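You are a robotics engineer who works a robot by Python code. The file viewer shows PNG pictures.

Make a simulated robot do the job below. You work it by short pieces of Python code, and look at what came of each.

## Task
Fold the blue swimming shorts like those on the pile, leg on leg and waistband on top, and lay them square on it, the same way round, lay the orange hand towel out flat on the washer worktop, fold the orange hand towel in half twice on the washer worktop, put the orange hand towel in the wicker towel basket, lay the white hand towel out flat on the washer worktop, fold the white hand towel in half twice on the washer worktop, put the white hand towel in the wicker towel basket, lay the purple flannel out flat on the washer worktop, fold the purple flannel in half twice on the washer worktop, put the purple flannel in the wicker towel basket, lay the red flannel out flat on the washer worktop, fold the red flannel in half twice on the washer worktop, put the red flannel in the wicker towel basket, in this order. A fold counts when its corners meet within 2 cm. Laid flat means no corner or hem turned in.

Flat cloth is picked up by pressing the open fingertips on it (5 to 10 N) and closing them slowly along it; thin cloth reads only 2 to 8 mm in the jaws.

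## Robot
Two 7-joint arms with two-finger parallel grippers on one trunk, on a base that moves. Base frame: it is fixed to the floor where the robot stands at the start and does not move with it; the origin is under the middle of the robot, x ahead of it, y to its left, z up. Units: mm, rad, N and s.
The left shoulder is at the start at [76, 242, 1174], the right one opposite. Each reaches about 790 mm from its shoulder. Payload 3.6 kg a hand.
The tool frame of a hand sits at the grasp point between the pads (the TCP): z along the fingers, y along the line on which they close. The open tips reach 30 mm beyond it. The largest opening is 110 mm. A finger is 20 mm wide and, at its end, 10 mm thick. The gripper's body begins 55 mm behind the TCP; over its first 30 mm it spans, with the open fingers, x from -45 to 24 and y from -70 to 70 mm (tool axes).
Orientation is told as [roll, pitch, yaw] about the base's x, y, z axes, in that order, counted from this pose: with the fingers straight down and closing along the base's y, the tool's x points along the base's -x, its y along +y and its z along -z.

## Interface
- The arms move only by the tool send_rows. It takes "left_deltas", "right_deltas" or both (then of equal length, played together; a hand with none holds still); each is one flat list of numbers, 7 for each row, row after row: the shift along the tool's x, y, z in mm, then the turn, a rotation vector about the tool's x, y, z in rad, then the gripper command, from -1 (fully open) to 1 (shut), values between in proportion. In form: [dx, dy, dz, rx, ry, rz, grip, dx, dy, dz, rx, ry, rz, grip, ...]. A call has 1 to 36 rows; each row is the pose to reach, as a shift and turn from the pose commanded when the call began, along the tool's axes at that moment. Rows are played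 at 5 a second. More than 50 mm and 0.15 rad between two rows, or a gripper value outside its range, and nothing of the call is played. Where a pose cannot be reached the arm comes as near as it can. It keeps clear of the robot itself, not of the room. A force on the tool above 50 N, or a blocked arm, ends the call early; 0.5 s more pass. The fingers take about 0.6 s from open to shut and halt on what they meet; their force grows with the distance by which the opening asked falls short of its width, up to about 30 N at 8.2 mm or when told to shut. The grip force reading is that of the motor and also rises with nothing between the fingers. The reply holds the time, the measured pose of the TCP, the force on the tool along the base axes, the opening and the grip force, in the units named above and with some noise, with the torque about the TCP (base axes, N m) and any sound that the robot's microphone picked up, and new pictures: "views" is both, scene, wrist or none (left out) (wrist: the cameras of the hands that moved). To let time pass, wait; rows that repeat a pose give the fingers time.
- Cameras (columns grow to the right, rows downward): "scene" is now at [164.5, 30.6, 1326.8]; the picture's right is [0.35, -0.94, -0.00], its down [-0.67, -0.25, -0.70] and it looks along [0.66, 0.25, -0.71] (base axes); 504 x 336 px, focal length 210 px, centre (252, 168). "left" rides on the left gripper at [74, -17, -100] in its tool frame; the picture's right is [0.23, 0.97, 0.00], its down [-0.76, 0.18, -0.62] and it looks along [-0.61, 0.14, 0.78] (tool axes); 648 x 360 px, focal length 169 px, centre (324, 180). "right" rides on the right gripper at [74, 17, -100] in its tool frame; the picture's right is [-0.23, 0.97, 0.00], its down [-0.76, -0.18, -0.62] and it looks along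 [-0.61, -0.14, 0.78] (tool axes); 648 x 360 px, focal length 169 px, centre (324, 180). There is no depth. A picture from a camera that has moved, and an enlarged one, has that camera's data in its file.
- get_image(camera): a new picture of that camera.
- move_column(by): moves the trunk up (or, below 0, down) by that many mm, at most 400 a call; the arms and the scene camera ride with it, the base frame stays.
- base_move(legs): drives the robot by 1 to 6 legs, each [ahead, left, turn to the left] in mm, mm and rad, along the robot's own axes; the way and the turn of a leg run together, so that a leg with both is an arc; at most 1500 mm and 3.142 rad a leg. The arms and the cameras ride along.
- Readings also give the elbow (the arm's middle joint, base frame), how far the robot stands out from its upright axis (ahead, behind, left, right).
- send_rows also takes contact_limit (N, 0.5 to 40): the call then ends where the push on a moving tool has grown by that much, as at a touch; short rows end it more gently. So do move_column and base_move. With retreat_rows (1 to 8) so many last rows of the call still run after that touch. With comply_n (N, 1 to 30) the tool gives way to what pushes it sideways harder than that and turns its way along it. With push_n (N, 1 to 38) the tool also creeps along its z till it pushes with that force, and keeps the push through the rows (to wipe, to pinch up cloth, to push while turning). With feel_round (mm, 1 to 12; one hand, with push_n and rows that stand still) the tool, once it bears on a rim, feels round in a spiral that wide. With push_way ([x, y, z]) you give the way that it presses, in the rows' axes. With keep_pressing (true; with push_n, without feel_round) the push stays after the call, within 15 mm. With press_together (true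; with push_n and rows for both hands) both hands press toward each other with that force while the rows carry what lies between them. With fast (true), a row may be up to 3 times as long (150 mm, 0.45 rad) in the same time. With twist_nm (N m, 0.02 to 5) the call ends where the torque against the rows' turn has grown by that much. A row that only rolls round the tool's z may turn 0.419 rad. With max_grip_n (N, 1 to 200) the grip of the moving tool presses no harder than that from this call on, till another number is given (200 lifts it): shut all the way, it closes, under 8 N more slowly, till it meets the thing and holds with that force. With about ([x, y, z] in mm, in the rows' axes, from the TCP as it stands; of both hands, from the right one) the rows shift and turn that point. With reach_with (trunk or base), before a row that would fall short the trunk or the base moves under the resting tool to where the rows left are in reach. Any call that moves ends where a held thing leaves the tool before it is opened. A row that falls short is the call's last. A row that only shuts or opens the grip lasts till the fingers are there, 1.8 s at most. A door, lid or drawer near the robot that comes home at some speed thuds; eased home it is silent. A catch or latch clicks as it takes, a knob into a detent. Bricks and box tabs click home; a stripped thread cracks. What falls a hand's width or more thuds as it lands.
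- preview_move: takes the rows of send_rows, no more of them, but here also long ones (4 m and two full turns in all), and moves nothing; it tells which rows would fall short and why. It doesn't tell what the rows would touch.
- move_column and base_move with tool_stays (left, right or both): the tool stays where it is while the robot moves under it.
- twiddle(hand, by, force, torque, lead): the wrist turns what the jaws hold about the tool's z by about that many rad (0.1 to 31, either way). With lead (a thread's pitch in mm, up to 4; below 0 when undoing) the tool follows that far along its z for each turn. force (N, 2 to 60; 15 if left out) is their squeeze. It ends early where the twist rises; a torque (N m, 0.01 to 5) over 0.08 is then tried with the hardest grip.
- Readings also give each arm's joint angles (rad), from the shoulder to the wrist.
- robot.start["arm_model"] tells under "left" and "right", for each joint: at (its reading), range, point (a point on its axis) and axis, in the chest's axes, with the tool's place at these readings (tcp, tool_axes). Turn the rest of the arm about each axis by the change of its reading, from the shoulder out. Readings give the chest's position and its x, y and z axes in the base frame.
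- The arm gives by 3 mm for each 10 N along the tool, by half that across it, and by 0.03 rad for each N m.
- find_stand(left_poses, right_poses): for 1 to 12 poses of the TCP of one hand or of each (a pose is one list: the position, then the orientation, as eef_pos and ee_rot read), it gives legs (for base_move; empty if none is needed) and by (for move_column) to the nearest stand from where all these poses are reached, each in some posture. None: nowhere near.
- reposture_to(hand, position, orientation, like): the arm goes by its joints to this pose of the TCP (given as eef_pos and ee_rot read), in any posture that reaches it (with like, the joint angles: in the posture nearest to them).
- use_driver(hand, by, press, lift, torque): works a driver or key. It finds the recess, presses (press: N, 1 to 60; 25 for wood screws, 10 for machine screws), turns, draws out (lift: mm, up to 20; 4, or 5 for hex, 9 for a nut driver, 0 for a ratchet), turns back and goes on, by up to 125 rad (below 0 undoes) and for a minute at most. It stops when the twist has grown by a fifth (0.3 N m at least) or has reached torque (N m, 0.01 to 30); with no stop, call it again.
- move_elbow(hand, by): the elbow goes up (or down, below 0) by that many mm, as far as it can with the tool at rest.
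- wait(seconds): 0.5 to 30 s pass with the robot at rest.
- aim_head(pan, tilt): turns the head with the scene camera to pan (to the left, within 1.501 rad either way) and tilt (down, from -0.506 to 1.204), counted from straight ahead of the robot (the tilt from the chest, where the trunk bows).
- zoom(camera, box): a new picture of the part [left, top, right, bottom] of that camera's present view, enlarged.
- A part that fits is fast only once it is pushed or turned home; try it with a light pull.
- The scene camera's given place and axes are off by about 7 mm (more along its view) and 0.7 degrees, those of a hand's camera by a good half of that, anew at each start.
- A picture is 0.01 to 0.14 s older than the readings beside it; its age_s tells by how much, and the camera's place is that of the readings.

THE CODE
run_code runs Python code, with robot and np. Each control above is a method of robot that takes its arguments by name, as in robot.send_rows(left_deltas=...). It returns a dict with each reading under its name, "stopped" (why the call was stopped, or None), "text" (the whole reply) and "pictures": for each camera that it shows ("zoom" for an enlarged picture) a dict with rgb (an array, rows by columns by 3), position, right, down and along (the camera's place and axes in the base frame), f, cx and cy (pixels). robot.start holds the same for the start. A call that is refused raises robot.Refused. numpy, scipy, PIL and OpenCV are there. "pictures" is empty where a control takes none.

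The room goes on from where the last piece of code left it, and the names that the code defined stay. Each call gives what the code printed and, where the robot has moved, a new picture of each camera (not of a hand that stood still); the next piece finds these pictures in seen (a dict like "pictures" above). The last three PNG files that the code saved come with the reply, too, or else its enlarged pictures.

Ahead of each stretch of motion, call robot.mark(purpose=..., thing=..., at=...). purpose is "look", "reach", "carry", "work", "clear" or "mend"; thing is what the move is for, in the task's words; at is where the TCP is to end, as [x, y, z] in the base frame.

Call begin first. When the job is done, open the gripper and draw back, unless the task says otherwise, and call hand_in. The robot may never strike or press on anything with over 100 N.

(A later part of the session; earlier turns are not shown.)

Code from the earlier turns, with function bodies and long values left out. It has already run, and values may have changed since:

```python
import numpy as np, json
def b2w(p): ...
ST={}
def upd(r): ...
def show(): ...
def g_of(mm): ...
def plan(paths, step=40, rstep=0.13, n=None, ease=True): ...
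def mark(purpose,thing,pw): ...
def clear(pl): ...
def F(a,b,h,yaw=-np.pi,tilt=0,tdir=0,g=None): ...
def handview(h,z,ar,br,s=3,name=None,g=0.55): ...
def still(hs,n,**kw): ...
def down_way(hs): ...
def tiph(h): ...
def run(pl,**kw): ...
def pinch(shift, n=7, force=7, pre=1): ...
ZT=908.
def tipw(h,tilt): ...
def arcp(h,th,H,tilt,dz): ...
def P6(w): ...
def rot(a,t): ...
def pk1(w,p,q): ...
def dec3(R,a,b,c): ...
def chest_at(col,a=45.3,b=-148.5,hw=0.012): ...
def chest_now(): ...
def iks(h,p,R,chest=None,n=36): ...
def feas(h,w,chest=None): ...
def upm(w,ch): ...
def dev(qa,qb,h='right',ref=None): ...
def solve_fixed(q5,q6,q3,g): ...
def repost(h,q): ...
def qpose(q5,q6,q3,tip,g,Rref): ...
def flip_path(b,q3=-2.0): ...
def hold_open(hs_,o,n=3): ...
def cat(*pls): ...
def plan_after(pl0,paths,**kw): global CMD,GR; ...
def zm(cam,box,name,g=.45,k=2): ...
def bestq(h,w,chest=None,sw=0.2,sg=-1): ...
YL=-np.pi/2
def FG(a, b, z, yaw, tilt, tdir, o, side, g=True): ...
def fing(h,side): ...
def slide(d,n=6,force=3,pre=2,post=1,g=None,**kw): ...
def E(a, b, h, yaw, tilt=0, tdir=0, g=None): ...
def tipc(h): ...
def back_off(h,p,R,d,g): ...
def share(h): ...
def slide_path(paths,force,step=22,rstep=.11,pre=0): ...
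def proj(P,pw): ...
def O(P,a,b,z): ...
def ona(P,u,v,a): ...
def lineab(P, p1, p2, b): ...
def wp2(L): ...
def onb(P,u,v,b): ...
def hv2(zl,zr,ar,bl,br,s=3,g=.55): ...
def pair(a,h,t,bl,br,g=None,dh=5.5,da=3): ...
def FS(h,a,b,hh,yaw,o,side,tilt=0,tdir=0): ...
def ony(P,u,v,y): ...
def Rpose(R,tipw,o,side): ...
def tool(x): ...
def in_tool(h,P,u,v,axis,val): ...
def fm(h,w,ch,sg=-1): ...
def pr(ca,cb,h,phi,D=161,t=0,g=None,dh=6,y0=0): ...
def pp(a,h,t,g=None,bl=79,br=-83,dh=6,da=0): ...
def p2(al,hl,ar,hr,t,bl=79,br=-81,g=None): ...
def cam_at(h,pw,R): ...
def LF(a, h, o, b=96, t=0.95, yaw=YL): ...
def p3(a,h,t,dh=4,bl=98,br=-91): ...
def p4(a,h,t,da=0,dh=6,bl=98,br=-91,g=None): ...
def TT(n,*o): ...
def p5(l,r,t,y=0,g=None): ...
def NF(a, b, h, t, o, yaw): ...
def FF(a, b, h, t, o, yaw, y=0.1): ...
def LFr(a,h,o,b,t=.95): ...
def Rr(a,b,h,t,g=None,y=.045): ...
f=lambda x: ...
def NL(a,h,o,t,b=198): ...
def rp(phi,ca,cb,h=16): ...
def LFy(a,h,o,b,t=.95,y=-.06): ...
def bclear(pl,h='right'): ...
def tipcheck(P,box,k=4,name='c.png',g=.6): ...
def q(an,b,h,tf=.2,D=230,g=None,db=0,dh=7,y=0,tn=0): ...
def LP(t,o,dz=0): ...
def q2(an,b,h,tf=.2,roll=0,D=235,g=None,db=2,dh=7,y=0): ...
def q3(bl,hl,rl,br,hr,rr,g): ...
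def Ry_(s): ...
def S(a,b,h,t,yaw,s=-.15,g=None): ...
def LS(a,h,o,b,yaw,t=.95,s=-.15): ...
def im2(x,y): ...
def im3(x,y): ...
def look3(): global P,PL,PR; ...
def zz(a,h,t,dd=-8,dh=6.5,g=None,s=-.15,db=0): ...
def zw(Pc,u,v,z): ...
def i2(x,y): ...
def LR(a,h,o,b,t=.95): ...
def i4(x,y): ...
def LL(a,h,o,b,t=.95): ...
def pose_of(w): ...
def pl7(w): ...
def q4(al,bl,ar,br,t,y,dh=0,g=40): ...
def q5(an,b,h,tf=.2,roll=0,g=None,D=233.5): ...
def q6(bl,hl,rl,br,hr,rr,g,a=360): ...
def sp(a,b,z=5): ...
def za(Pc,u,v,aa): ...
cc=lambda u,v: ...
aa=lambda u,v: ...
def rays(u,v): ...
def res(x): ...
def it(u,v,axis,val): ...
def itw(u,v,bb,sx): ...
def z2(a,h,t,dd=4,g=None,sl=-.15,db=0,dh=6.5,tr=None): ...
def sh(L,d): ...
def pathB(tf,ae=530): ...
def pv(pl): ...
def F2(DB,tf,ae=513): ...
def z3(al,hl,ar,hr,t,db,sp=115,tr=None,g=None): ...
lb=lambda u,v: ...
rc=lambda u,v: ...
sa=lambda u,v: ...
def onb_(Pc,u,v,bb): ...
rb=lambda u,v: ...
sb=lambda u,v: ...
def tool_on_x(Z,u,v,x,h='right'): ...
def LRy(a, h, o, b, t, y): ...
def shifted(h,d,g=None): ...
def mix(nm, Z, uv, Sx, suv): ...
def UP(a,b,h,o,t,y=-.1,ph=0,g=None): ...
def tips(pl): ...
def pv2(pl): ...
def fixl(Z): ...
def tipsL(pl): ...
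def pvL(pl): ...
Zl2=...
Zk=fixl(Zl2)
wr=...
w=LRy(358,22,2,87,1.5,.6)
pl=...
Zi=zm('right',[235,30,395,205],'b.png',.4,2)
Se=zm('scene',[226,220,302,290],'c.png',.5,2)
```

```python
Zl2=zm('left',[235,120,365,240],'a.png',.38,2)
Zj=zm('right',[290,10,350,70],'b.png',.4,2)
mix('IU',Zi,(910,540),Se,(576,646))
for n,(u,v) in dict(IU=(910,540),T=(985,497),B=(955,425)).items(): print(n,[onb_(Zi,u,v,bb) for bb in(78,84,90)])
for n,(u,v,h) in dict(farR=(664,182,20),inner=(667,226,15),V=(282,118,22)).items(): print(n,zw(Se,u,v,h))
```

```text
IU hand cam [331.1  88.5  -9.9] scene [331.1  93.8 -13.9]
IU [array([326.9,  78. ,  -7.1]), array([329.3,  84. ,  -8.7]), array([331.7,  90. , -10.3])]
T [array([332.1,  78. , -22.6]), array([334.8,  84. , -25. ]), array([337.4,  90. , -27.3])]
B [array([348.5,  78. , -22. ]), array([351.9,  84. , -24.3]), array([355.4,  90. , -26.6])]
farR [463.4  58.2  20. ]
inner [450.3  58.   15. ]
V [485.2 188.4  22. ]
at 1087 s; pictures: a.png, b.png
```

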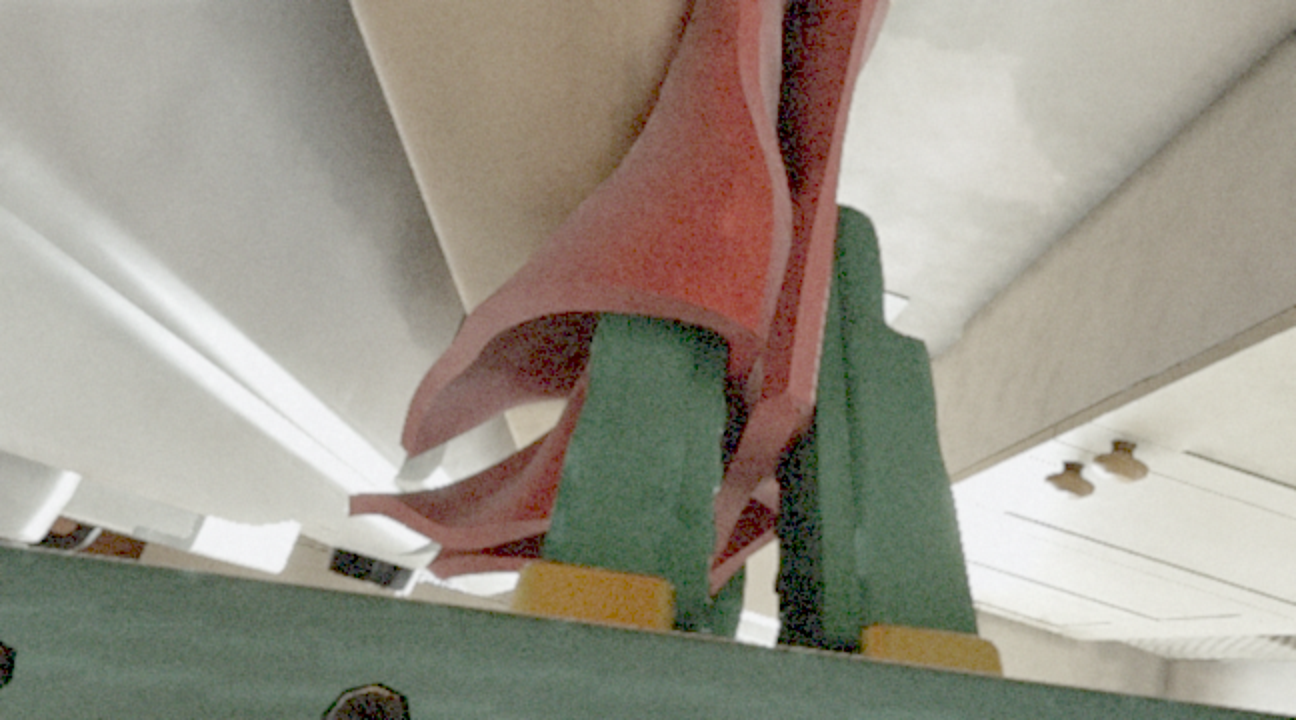

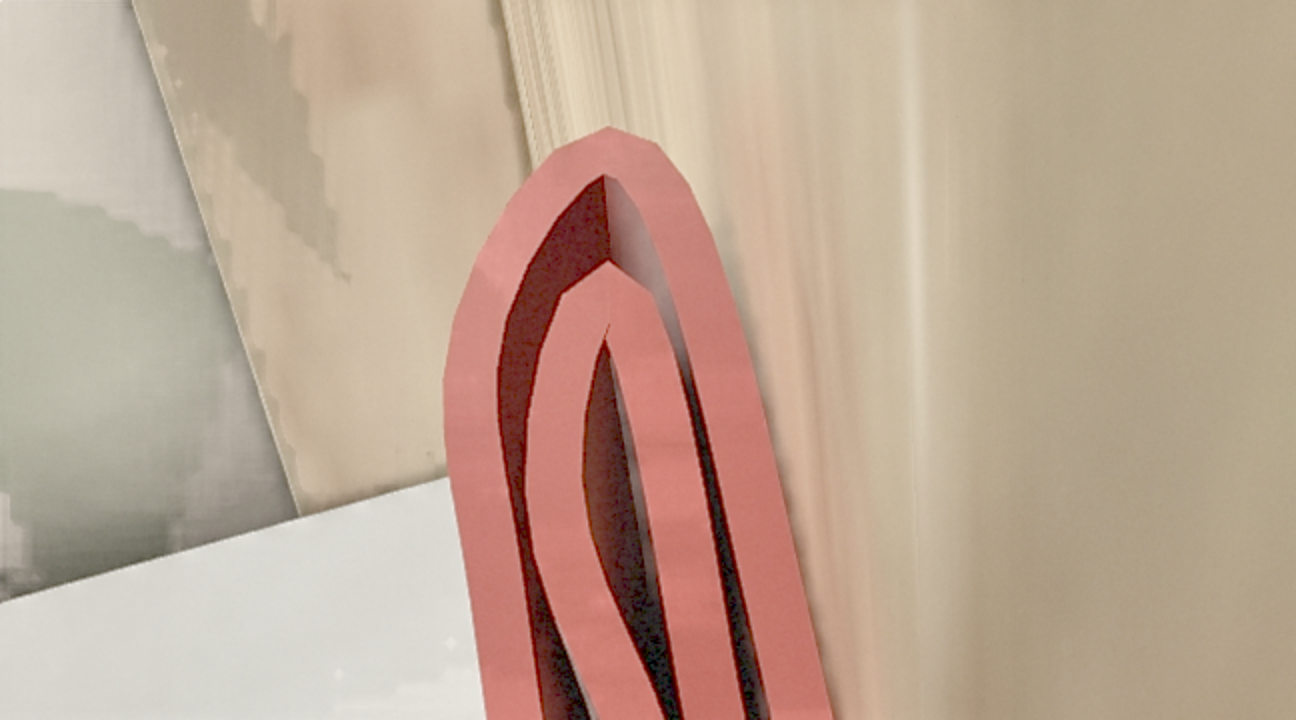

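```python
mark('mend','red flannel',np.array([402,98,ZT+50]))
wr=[LRy(345,24,16,87,1.5,.58),LRy(333,16,24,80,1.48,.58),LRy(316,16,22,69,1.42,.56),Rr(335,74,62,1.15,8,.5),Rr(392,94,66,.78,0,.42),Rr(418,105,32,.6,0,.38)]
pl=plan({'right':wr},step=18,rstep=.1)
if pv2(pl):
    r=run(pl);show();print(tipc('left'),tipc('right'))
    Se=zm('scene',[226,220,302,290],'c.png',.5,2)
    Zl2=zm('left',[235,120,365,240],'a.png',.38,2)
```

```text
13 rows: every row is in reach | clearances {'hands': 65}
t 1090.4 stopped None base [4.69850e+01 1.49909e+02 1.00000e-03] chest [  55.  150. 1425.] pitch 0.018 travel [-539.0, 224.0]
left [355.9 187.1 932.6] z [ 0.8  -0.58 -0.13] y [ 0.15 -0.    0.99] F [0.3 0.1 0.6] open 8.5 gf 21.1 elb [ 207.  501. 1163.] q [0.522, 0.445, -1.946, 1.414, -1.082, -1.257, 1.175]
right [401.3  98.5 966.2] z [ 0.53  0.21 -0.82] y [-0.77 -0.3  -0.57] F [0.6 0.  0.8] open 0.0 gf 23.0 elb [ 314. -199. 1252.] q [0.998, 0.436, -1.986, 1.861, 0.51, -1.318, 0.412]
[379.9 169.5  20.8] [417.2 104.7  33.5]
at 1090 s; pictures: scene, right, c.png, a.png
```

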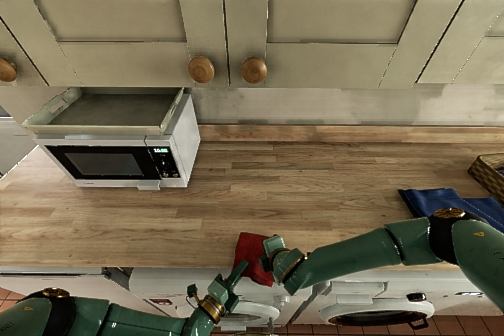

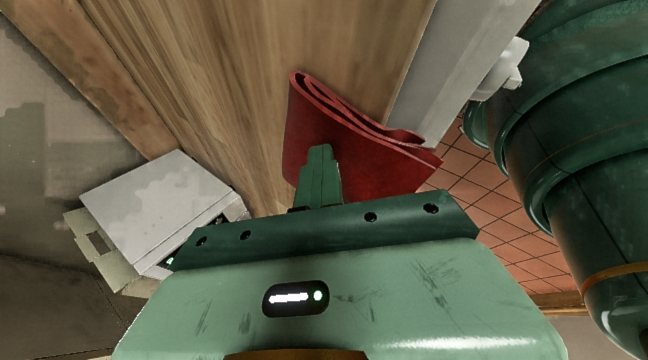

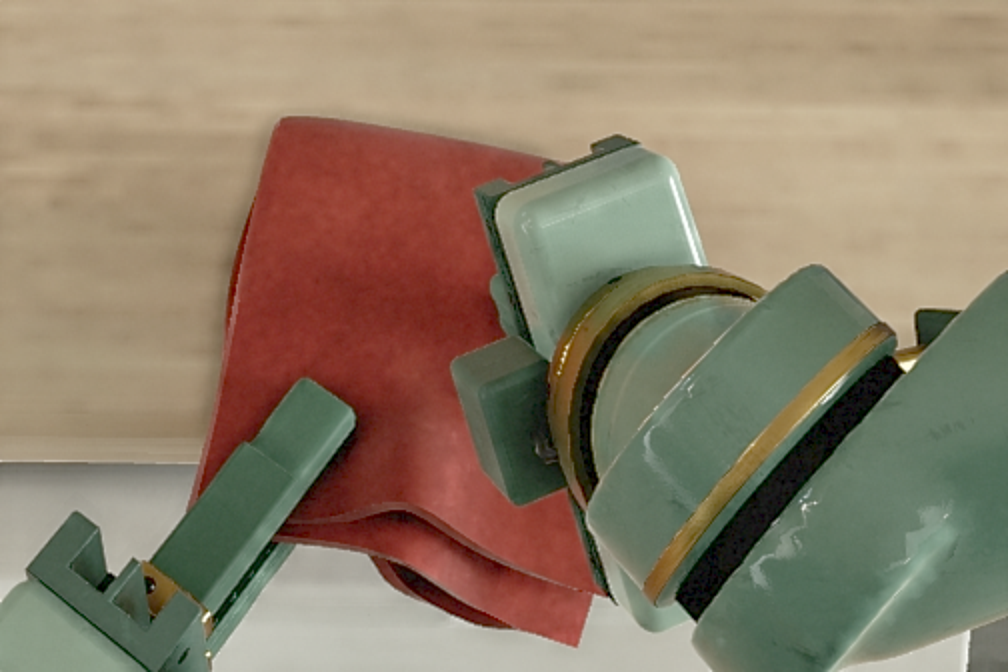

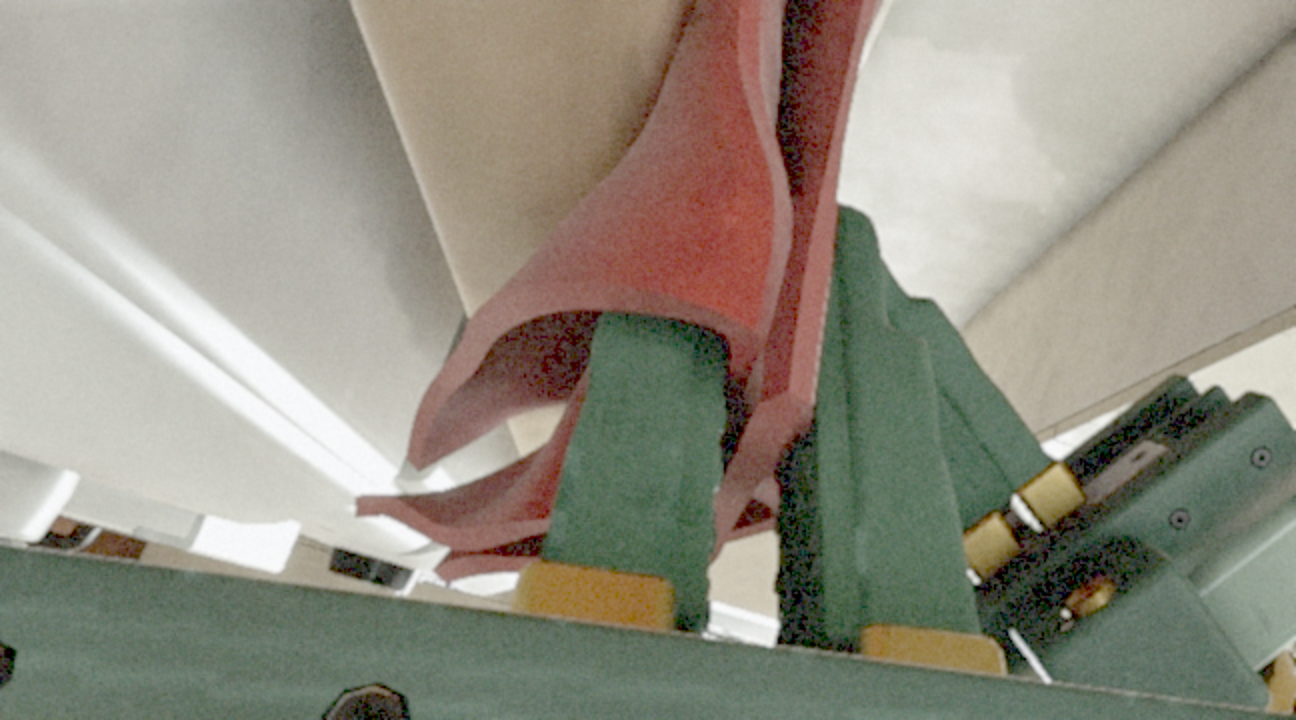

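```python
mark('mend','red flannel',np.array([402,98,ZT+48]))
pl=plan({'right':[Rr(417.5,105,27,.6,0,.38)]},n=2,ease=False);pl['right']+=[pl['right'][-1]]*7
r=run(pl,push_n=4,push_way=down_way(['right']));print(b2w(ST['right_ft_force']).round(1),tipc('right'))
mark('clear','red flannel',np.array([305,235,ZT+75]))
wl=[LS(378,14,26,168,YL,1.42,-.63),LS(360,10,34,167,YL,1.4,-.62),LS(338,8,40,171,YL,1.34,-.58),S(322,196,48,1.12,YL,-.48,43),S(332,222,62,.95,YL,-.4,43)]
pl=plan({'left':wl},step=14,rstep=.09)
if pvL(pl):
    r=run(pl);show();print(tipc('left'),tipc('right'))
    Se=zm('scene',[226,220,302,290],'c.png',.5,2)
    Zl2=zm('left',[245,90,395,230],'a.png',.38,2)
    Zi=zm('right',[270,55,470,215],'b.png',.4,2)
```

```text
[ 0.8 -0.1  3.5] [417.8 104.4  25.1]
10 rows: every row is in reach | clearances {'hands': 63}
t 1094.8 stopped None base [4.69850e+01 1.49909e+02 1.00000e-03] chest [  55.  150. 1425.] pitch 0.017 travel [-539.0, 224.0]
left [308.3 233.  986.5] z [ 0.75 -0.39 -0.54] y [0.58 0.   0.81] F [ 0.3 -0.1  0.2] open 42.8 gf 0.1 elb [ 185.  575. 1196.] q [0.497, 0.712, -1.827, 2.061, -0.387, -1.312, 0.698]
right [401.9  98.3 957.7] z [ 0.53  0.2  -0.82] y [-0.76 -0.3  -0.57] F [ 0.9 -0.3  3.5] open 0.0 gf 23.1 elb [ 312. -198. 1248.] q [0.984, 0.431, -1.99, 1.831, 0.487, -1.295, 0.41]
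[330.8 221.4  62.4] [417.8 104.4  25.1]
at 1095 s; pictures: scene, right, left, c.png, a.png, b.png
```

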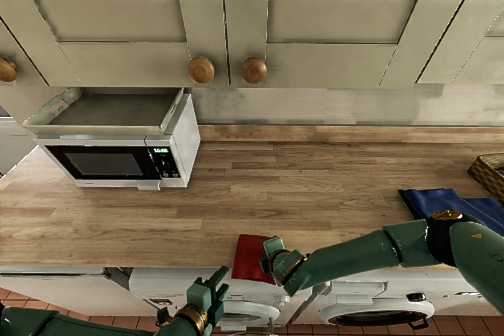

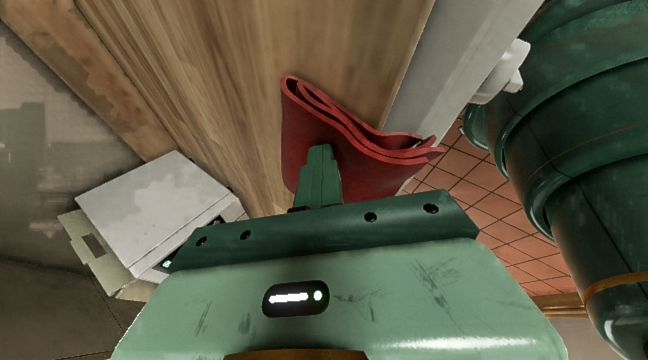

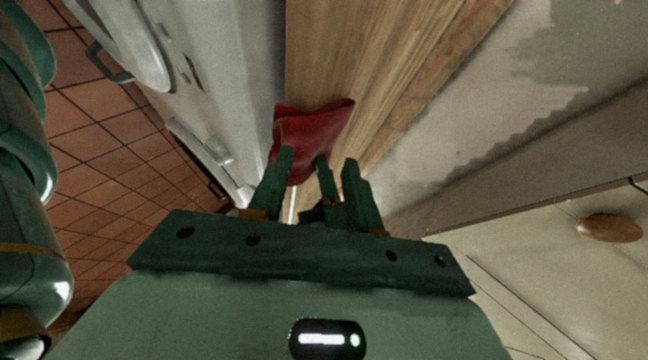

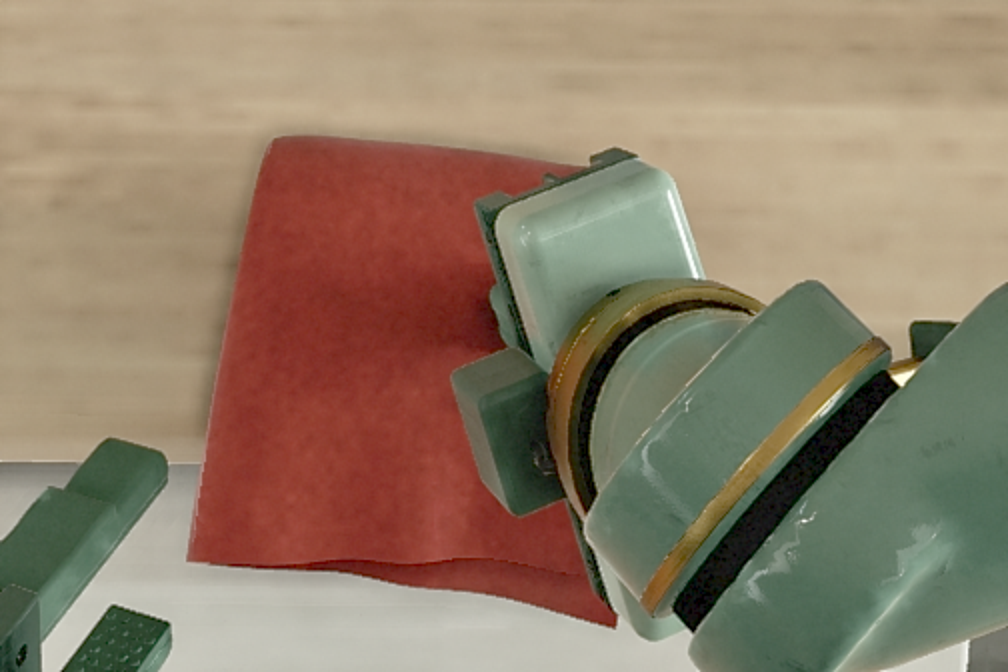

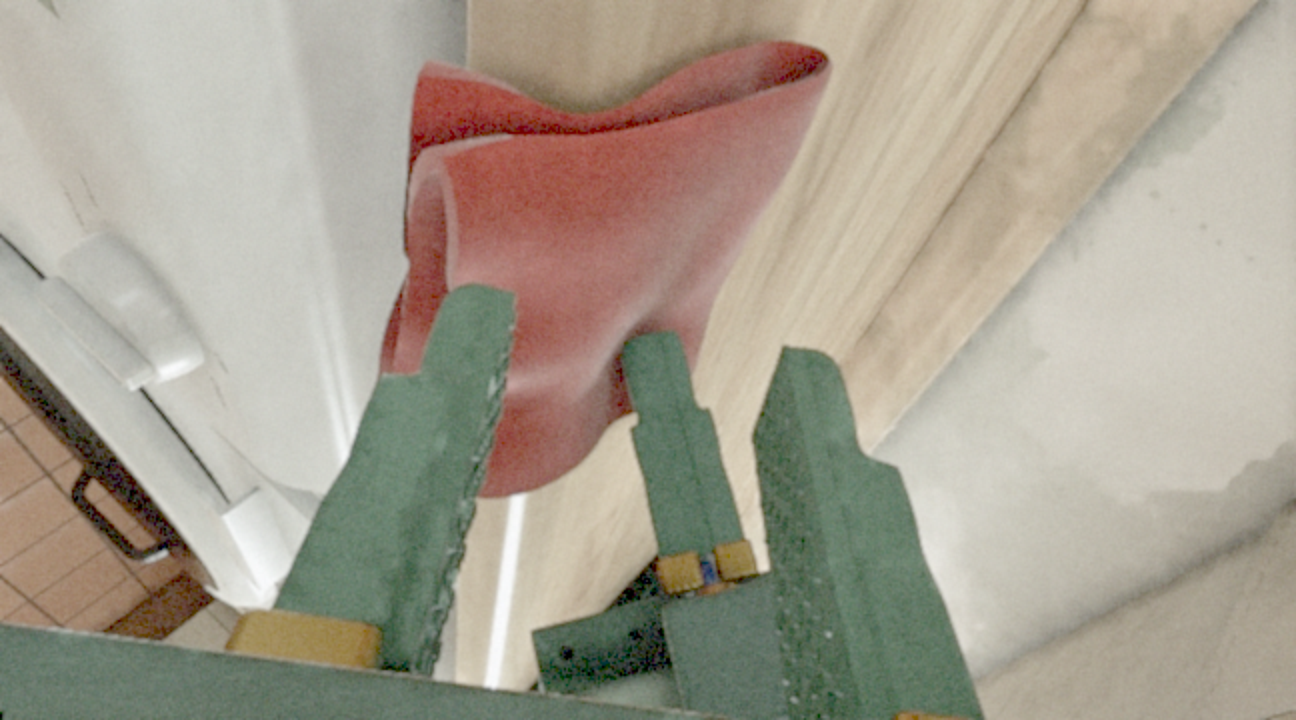

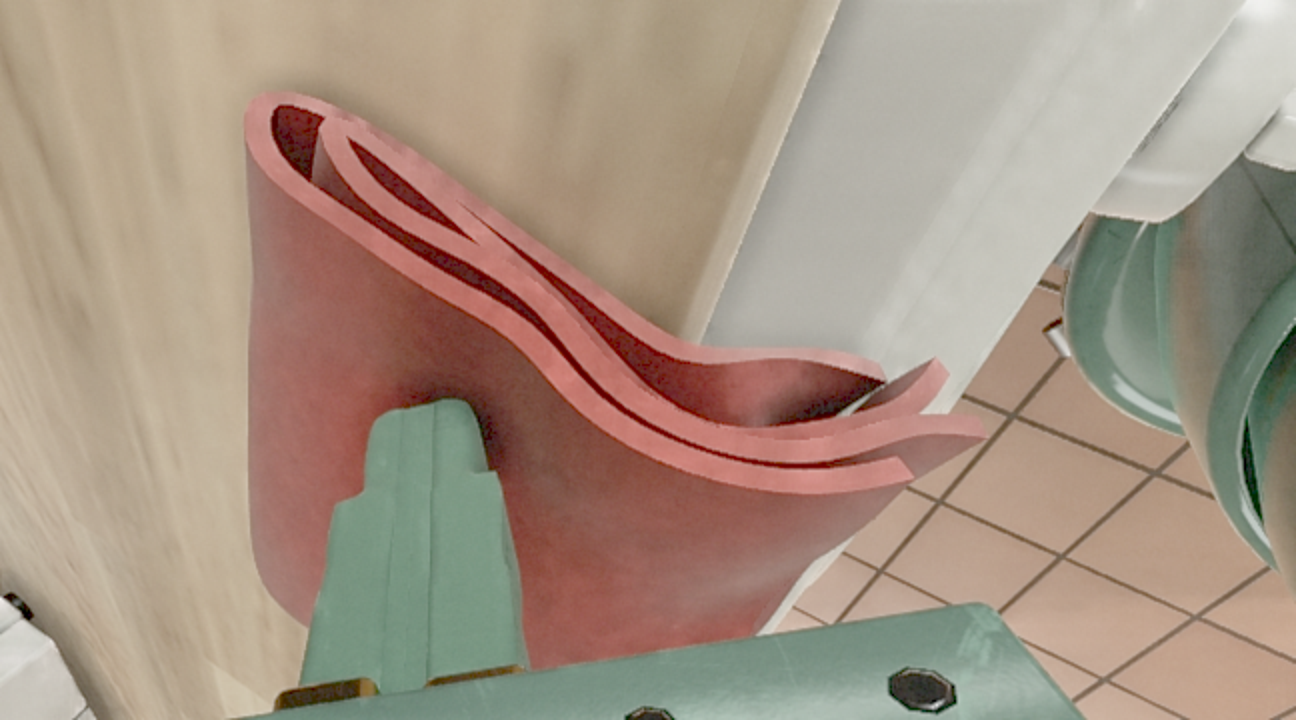

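```python
mark('work','red flannel',np.array([470,96,ZT+50]))
h0=tipc('right')[2]
r=slide_path({'right':[Rr(450,104,h0,.6,0,.44),Rr(486,103,h0,.6,0,.5)]},4,step=9)
show();print(tipc('right'))
Se=zm('scene',[226,205,302,280],'c.png',.5,2)
Zi=zm('right',[270,55,470,215],'b.png',.4,2)
```

```text
10 rows: every row is in reach
t 1097.3 stopped None base [4.69850e+01 1.49909e+02 1.00000e-03] chest [  55.  150. 1425.] pitch 0.017 travel [-539.0, 224.0]
left [308.1 233.  986. ] z [ 0.75 -0.39 -0.53] y [0.58 0.   0.81] F [ 0.3 -0.1  0.2] open 42.8 gf 0.0 elb [ 185.  574. 1196.] q [0.497, 0.712, -1.827, 2.059, -0.391, -1.311, 0.7]
right [470.1  95.3 957.2] z [ 0.49  0.27 -0.83] y [-0.73 -0.4  -0.56] F [-0.8 -0.3  3.7] open 0.0 gf 23.3 elb [ 335. -191. 1280.] q [1.121, 0.408, -2.03, 1.635, 0.543, -0.927, 0.126]
[484.8 103.6  24.4]
at 1097 s; pictures: scene, right, c.png, b.png
```

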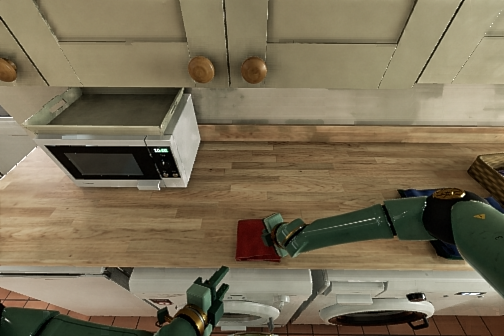

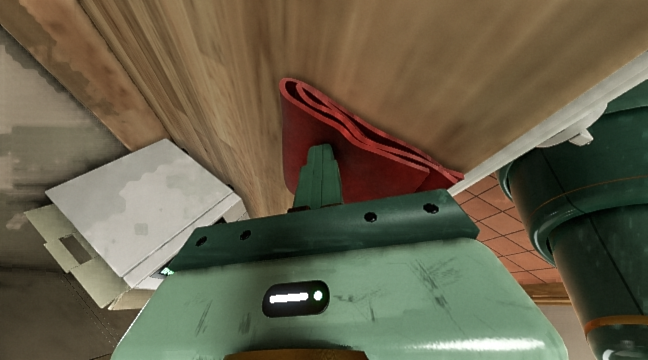

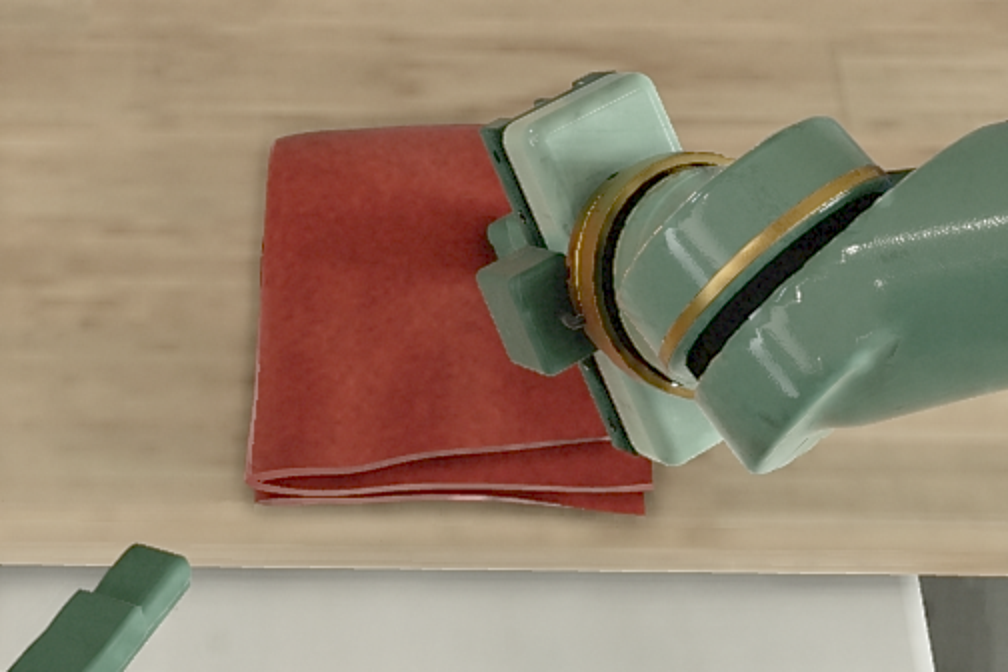

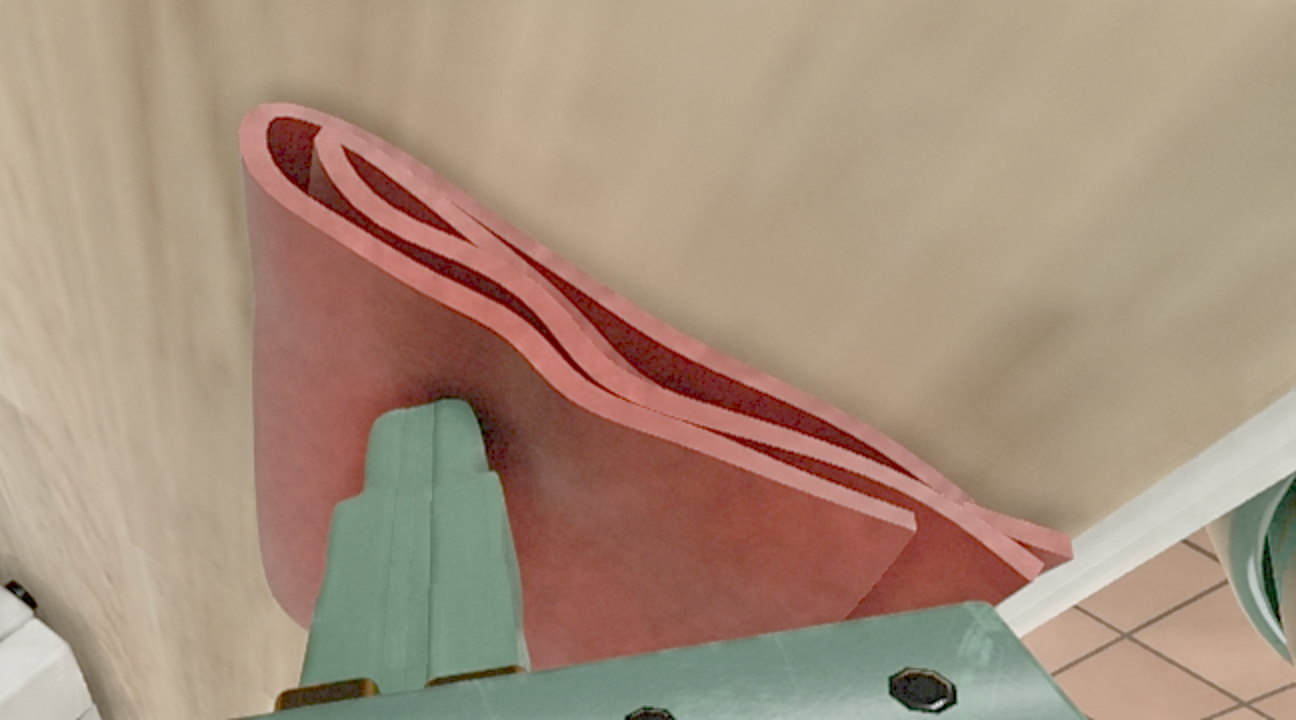

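```python
for n,(u,v,h) in dict(T=(1072,550,13),IU=(1037,572,19),OU=(915,520,27),B=(972,501,7)).items(): print(n,[zw(Zi,u,v,hh) for hh in(h-4,h,h+4)])
Zi0=Zi
mark('clear','red flannel',np.array([405,20,ZT+85]))
pl=plan({'right':[Rr(478,96,48,.62,0,.48),Rr(440,48,66,.8,10,.35),Rr(405,18,58,.95,20,.22)]},step=22,rstep=.1)
if pv2(pl):
    r=run(pl);r=upd(robot.wait(seconds=1.0));show()
    Se=zm('scene',[232,210,296,272],'c.png',.5,2)
    Zi=zm('right',[270,100,400,215],'b.png',.4,2)
    Zl2=zm('left',[290,70,400,190],'a.png',.38,2)
```

```text
T [array([392.9,  66.3,   9. ]), array([394.8,  63.8,  13. ]), array([396.6,  61.3,  17. ])]
IU [array([395.9,  68.1,  15. ]), array([397.7,  65.5,  19. ]), array([399.6,  62.8,  23. ])]
OU [array([415.2,  65. ,  23. ]), array([416.3,  62.3,  27. ]), array([417.5,  59.5,  31. ])]
B [array([405.4,  70.9,   3. ]), array([406.7,  68.4,   7. ]), array([408.1,  65.9,  11. ])]
8 rows: every row is in reach | clearances {}
t 1100.3 stopped None base [4.69850e+01 1.49909e+02 1.00000e-03] chest [  56.  150. 1426.] pitch 0.017 travel [-539.0, 224.0]
left [308.3 233.  986. ] z [ 0.75 -0.39 -0.53] y [0.58 0.   0.81] F [ 0.2 -0.1  0.1] open 42.8 gf 0.1 elb [ 185.  574. 1196.] q [0.497, 0.712, -1.829, 2.058, -0.391, -1.311, 0.702]
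right [381.8  12.8 982.7] z [ 0.8   0.17 -0.58] y [-0.56 -0.13 -0.82] F [ 0.7 -0.2  0.6] open 18.3 gf 0.1 elb [ 237. -275. 1230.] q [0.745, 0.716, -1.927, 2.0, -0.086, -1.47, 0.688]
at 1100 s; pictures: scene, right, c.png, b.png, a.png
```

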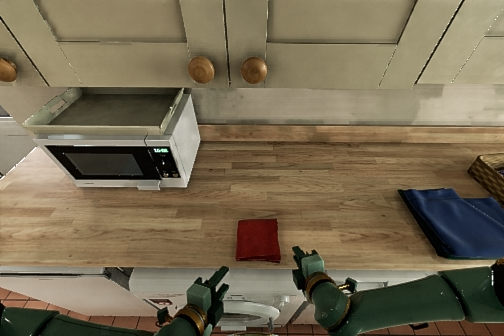

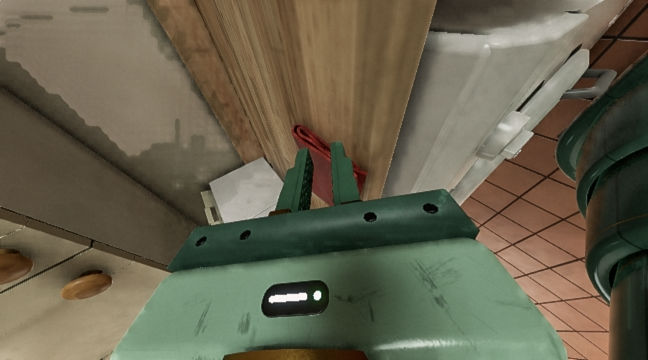

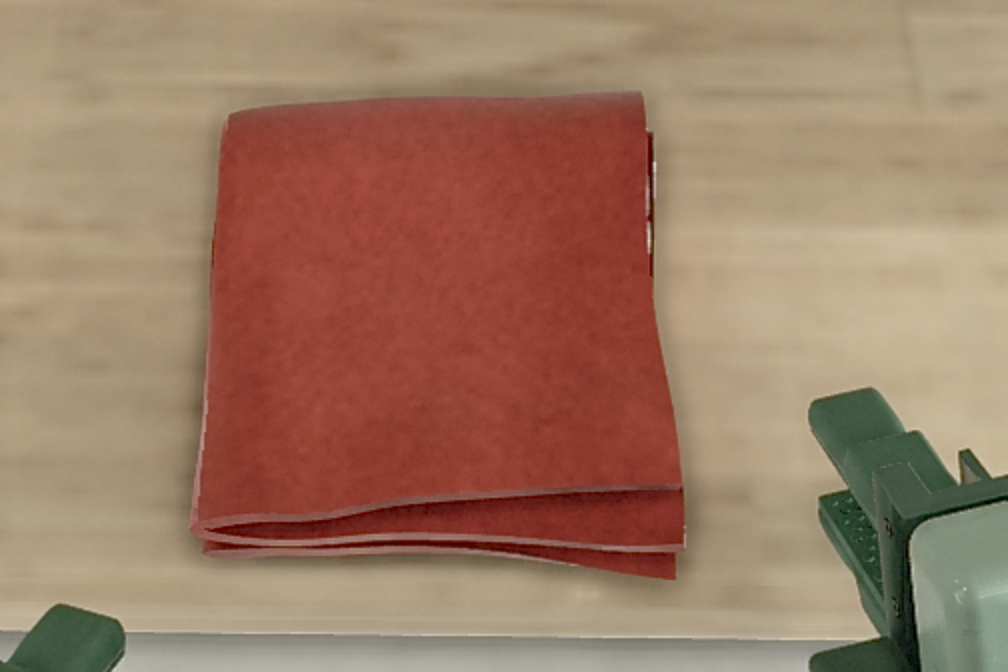

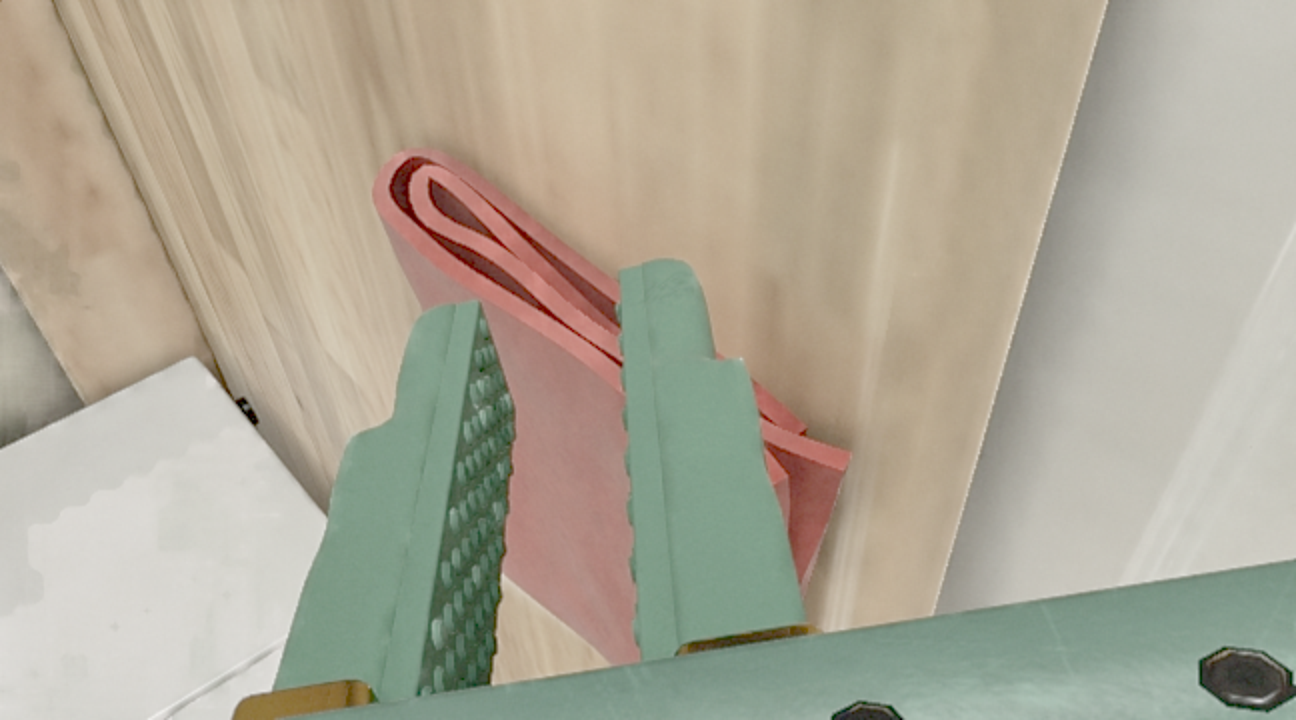

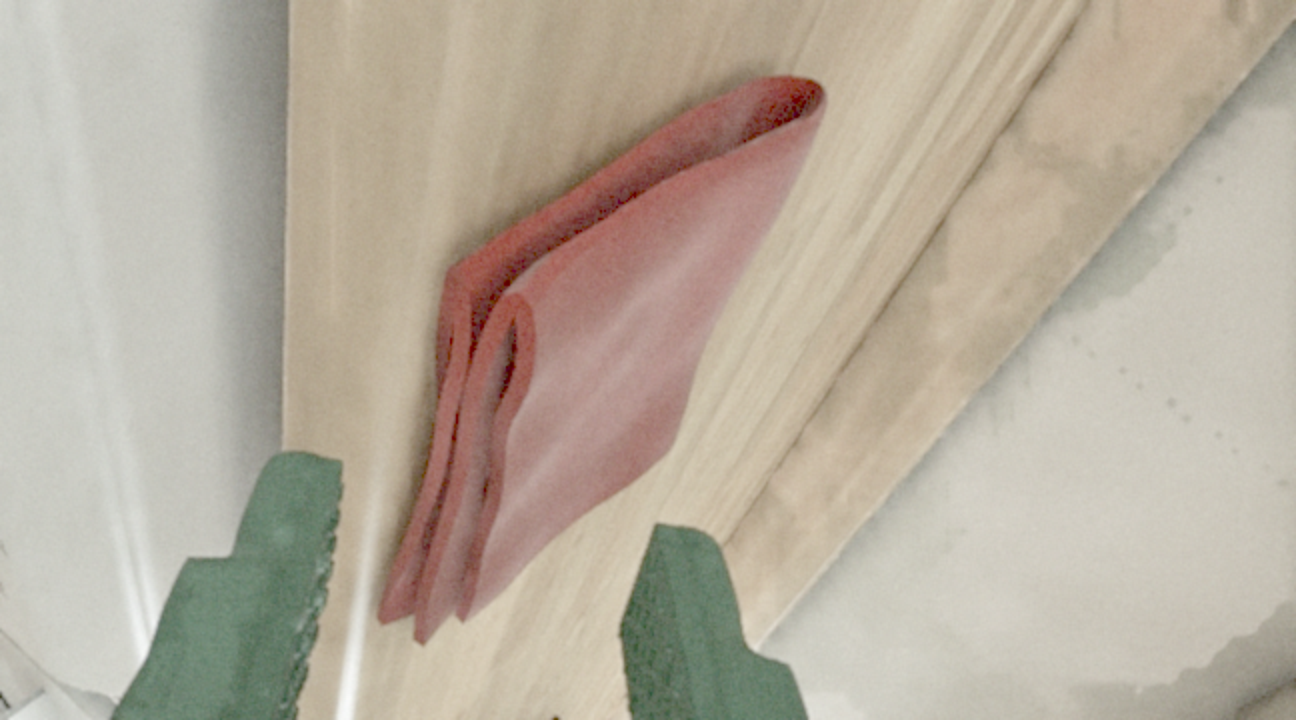

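```python
Zk=fixl(Zl2)
X={}
X['OU']=TT('OU',(Zk,463,618),(Se,683,487));X['IU']=TT('IU',(Zk,421,640),(Se,685,547));X['T']=TT('T',(Zk,384,620),(Se,676,578))
TT('OU r',(Zi0,915,520),(Zi,783,478));TT('IU r',(Zi0,1037,572),(Zi,848,462));TT('T r',(Zi0,1072,550),(Zi,805,432))
for n,(u,v) in dict(OU=(783,478),IU=(848,462),T=(805,432)).items(): print(n,[onb_(Zi,u,v,bb) for bb in(60,64,68)])
Zj=zm('right',[345,160,375,190],'b.png',.4,2)
```

```text
OU [408.7  63.1  23.5] [1.9 1.9]
IU [393.   63.5  20. ] [2.4 2.4]
T [388.9  65.2   7.7] [2.5 2.5]
OU r [409.4  77.2  10.5] [3.2 3.2]
IU r [394.9  69.3   9.9] [2.1 2.1]
T r [398.5  58.3  18.2] [2.1 2.1]
OU [array([395.9,  60. ,  25.4]), array([398.4,  64. ,  22.7]), array([400.9,  68. ,  20. ])]
IU [array([391.1,  60. ,  14.4]), array([393.5,  64. ,  11.4]), array([395.8,  68. ,   8.4])]
T [array([401.4,  60. ,  14.6]), array([404. ,  64. ,  11.6]), array([406.7,  68. ,   8.6])]
at 1100 s; pictures: b.png
```

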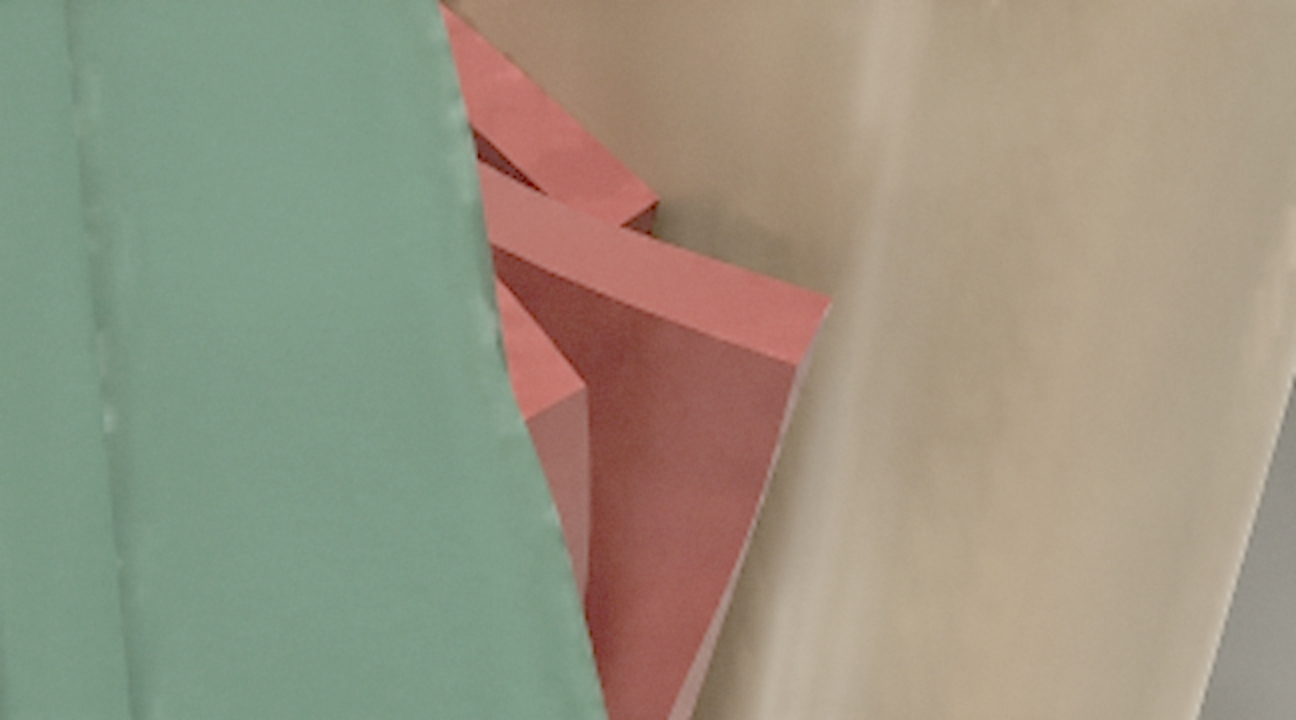

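```python
Sa=zm('scene',[270,251,288,266],'c.png',.5,2)
La=zm('left',[320,160,356,186],'a.png',.38,2)
print(Sa['f'],La['f'])
```

```text
6702.8 4692.0
at 1100 s; pictures: c.png, a.png
```

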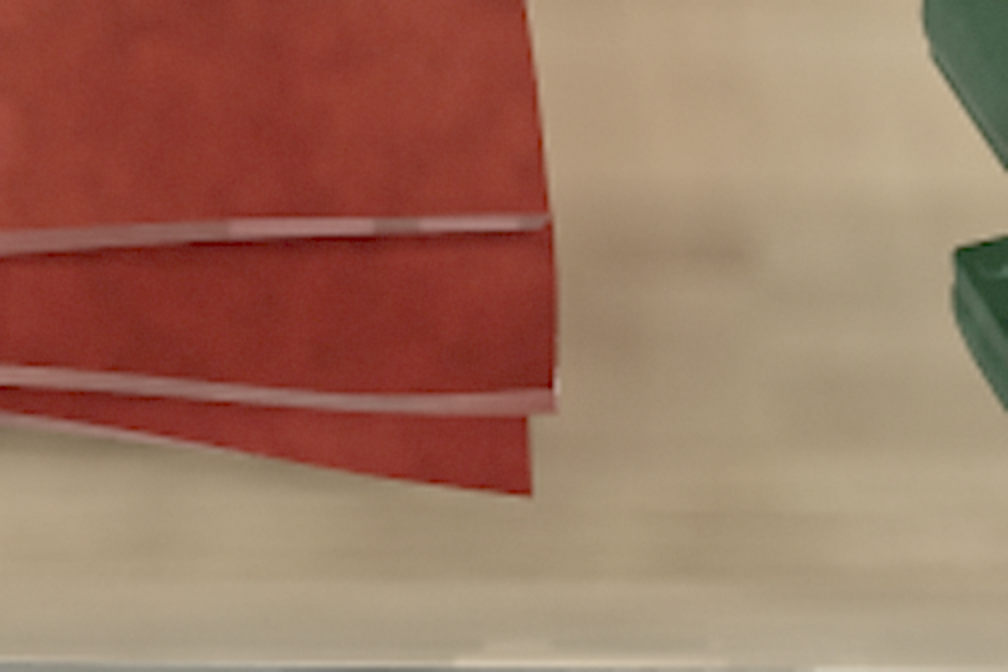

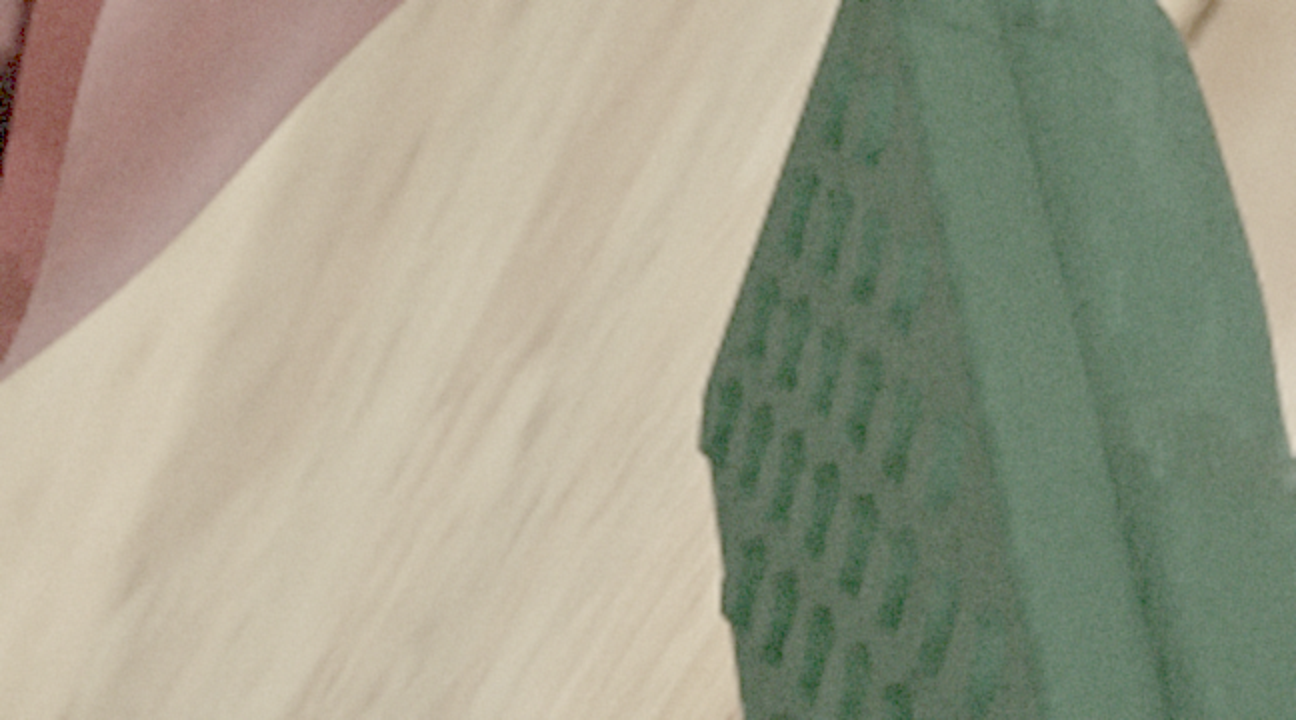

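```python
La=zm('left',[298,160,330,182],'a.png',.38,2)
for n,(u,v,h) in dict(OU=(550,219,23),IU=(556,403,19),T=(532,495,7)).items(): print(n,[zw(Sa,u,v,hh) for hh in(h-3,h,h+3)])
```

```text
OU [array([412.3,  63.4,  20. ]), array([411.1,  63.9,  23. ]), array([409.8,  64.3,  26. ])]
IU [array([396.4,  64. ,  16. ]), array([395.3,  64.4,  19. ]), array([394.2,  64.7,  22. ])]
T [array([392.3,  65.4,   4. ]), array([391.2,  65.9,   7. ]), array([390.1,  66.2,  10. ])]
at 1100 s; pictures: a.png
```

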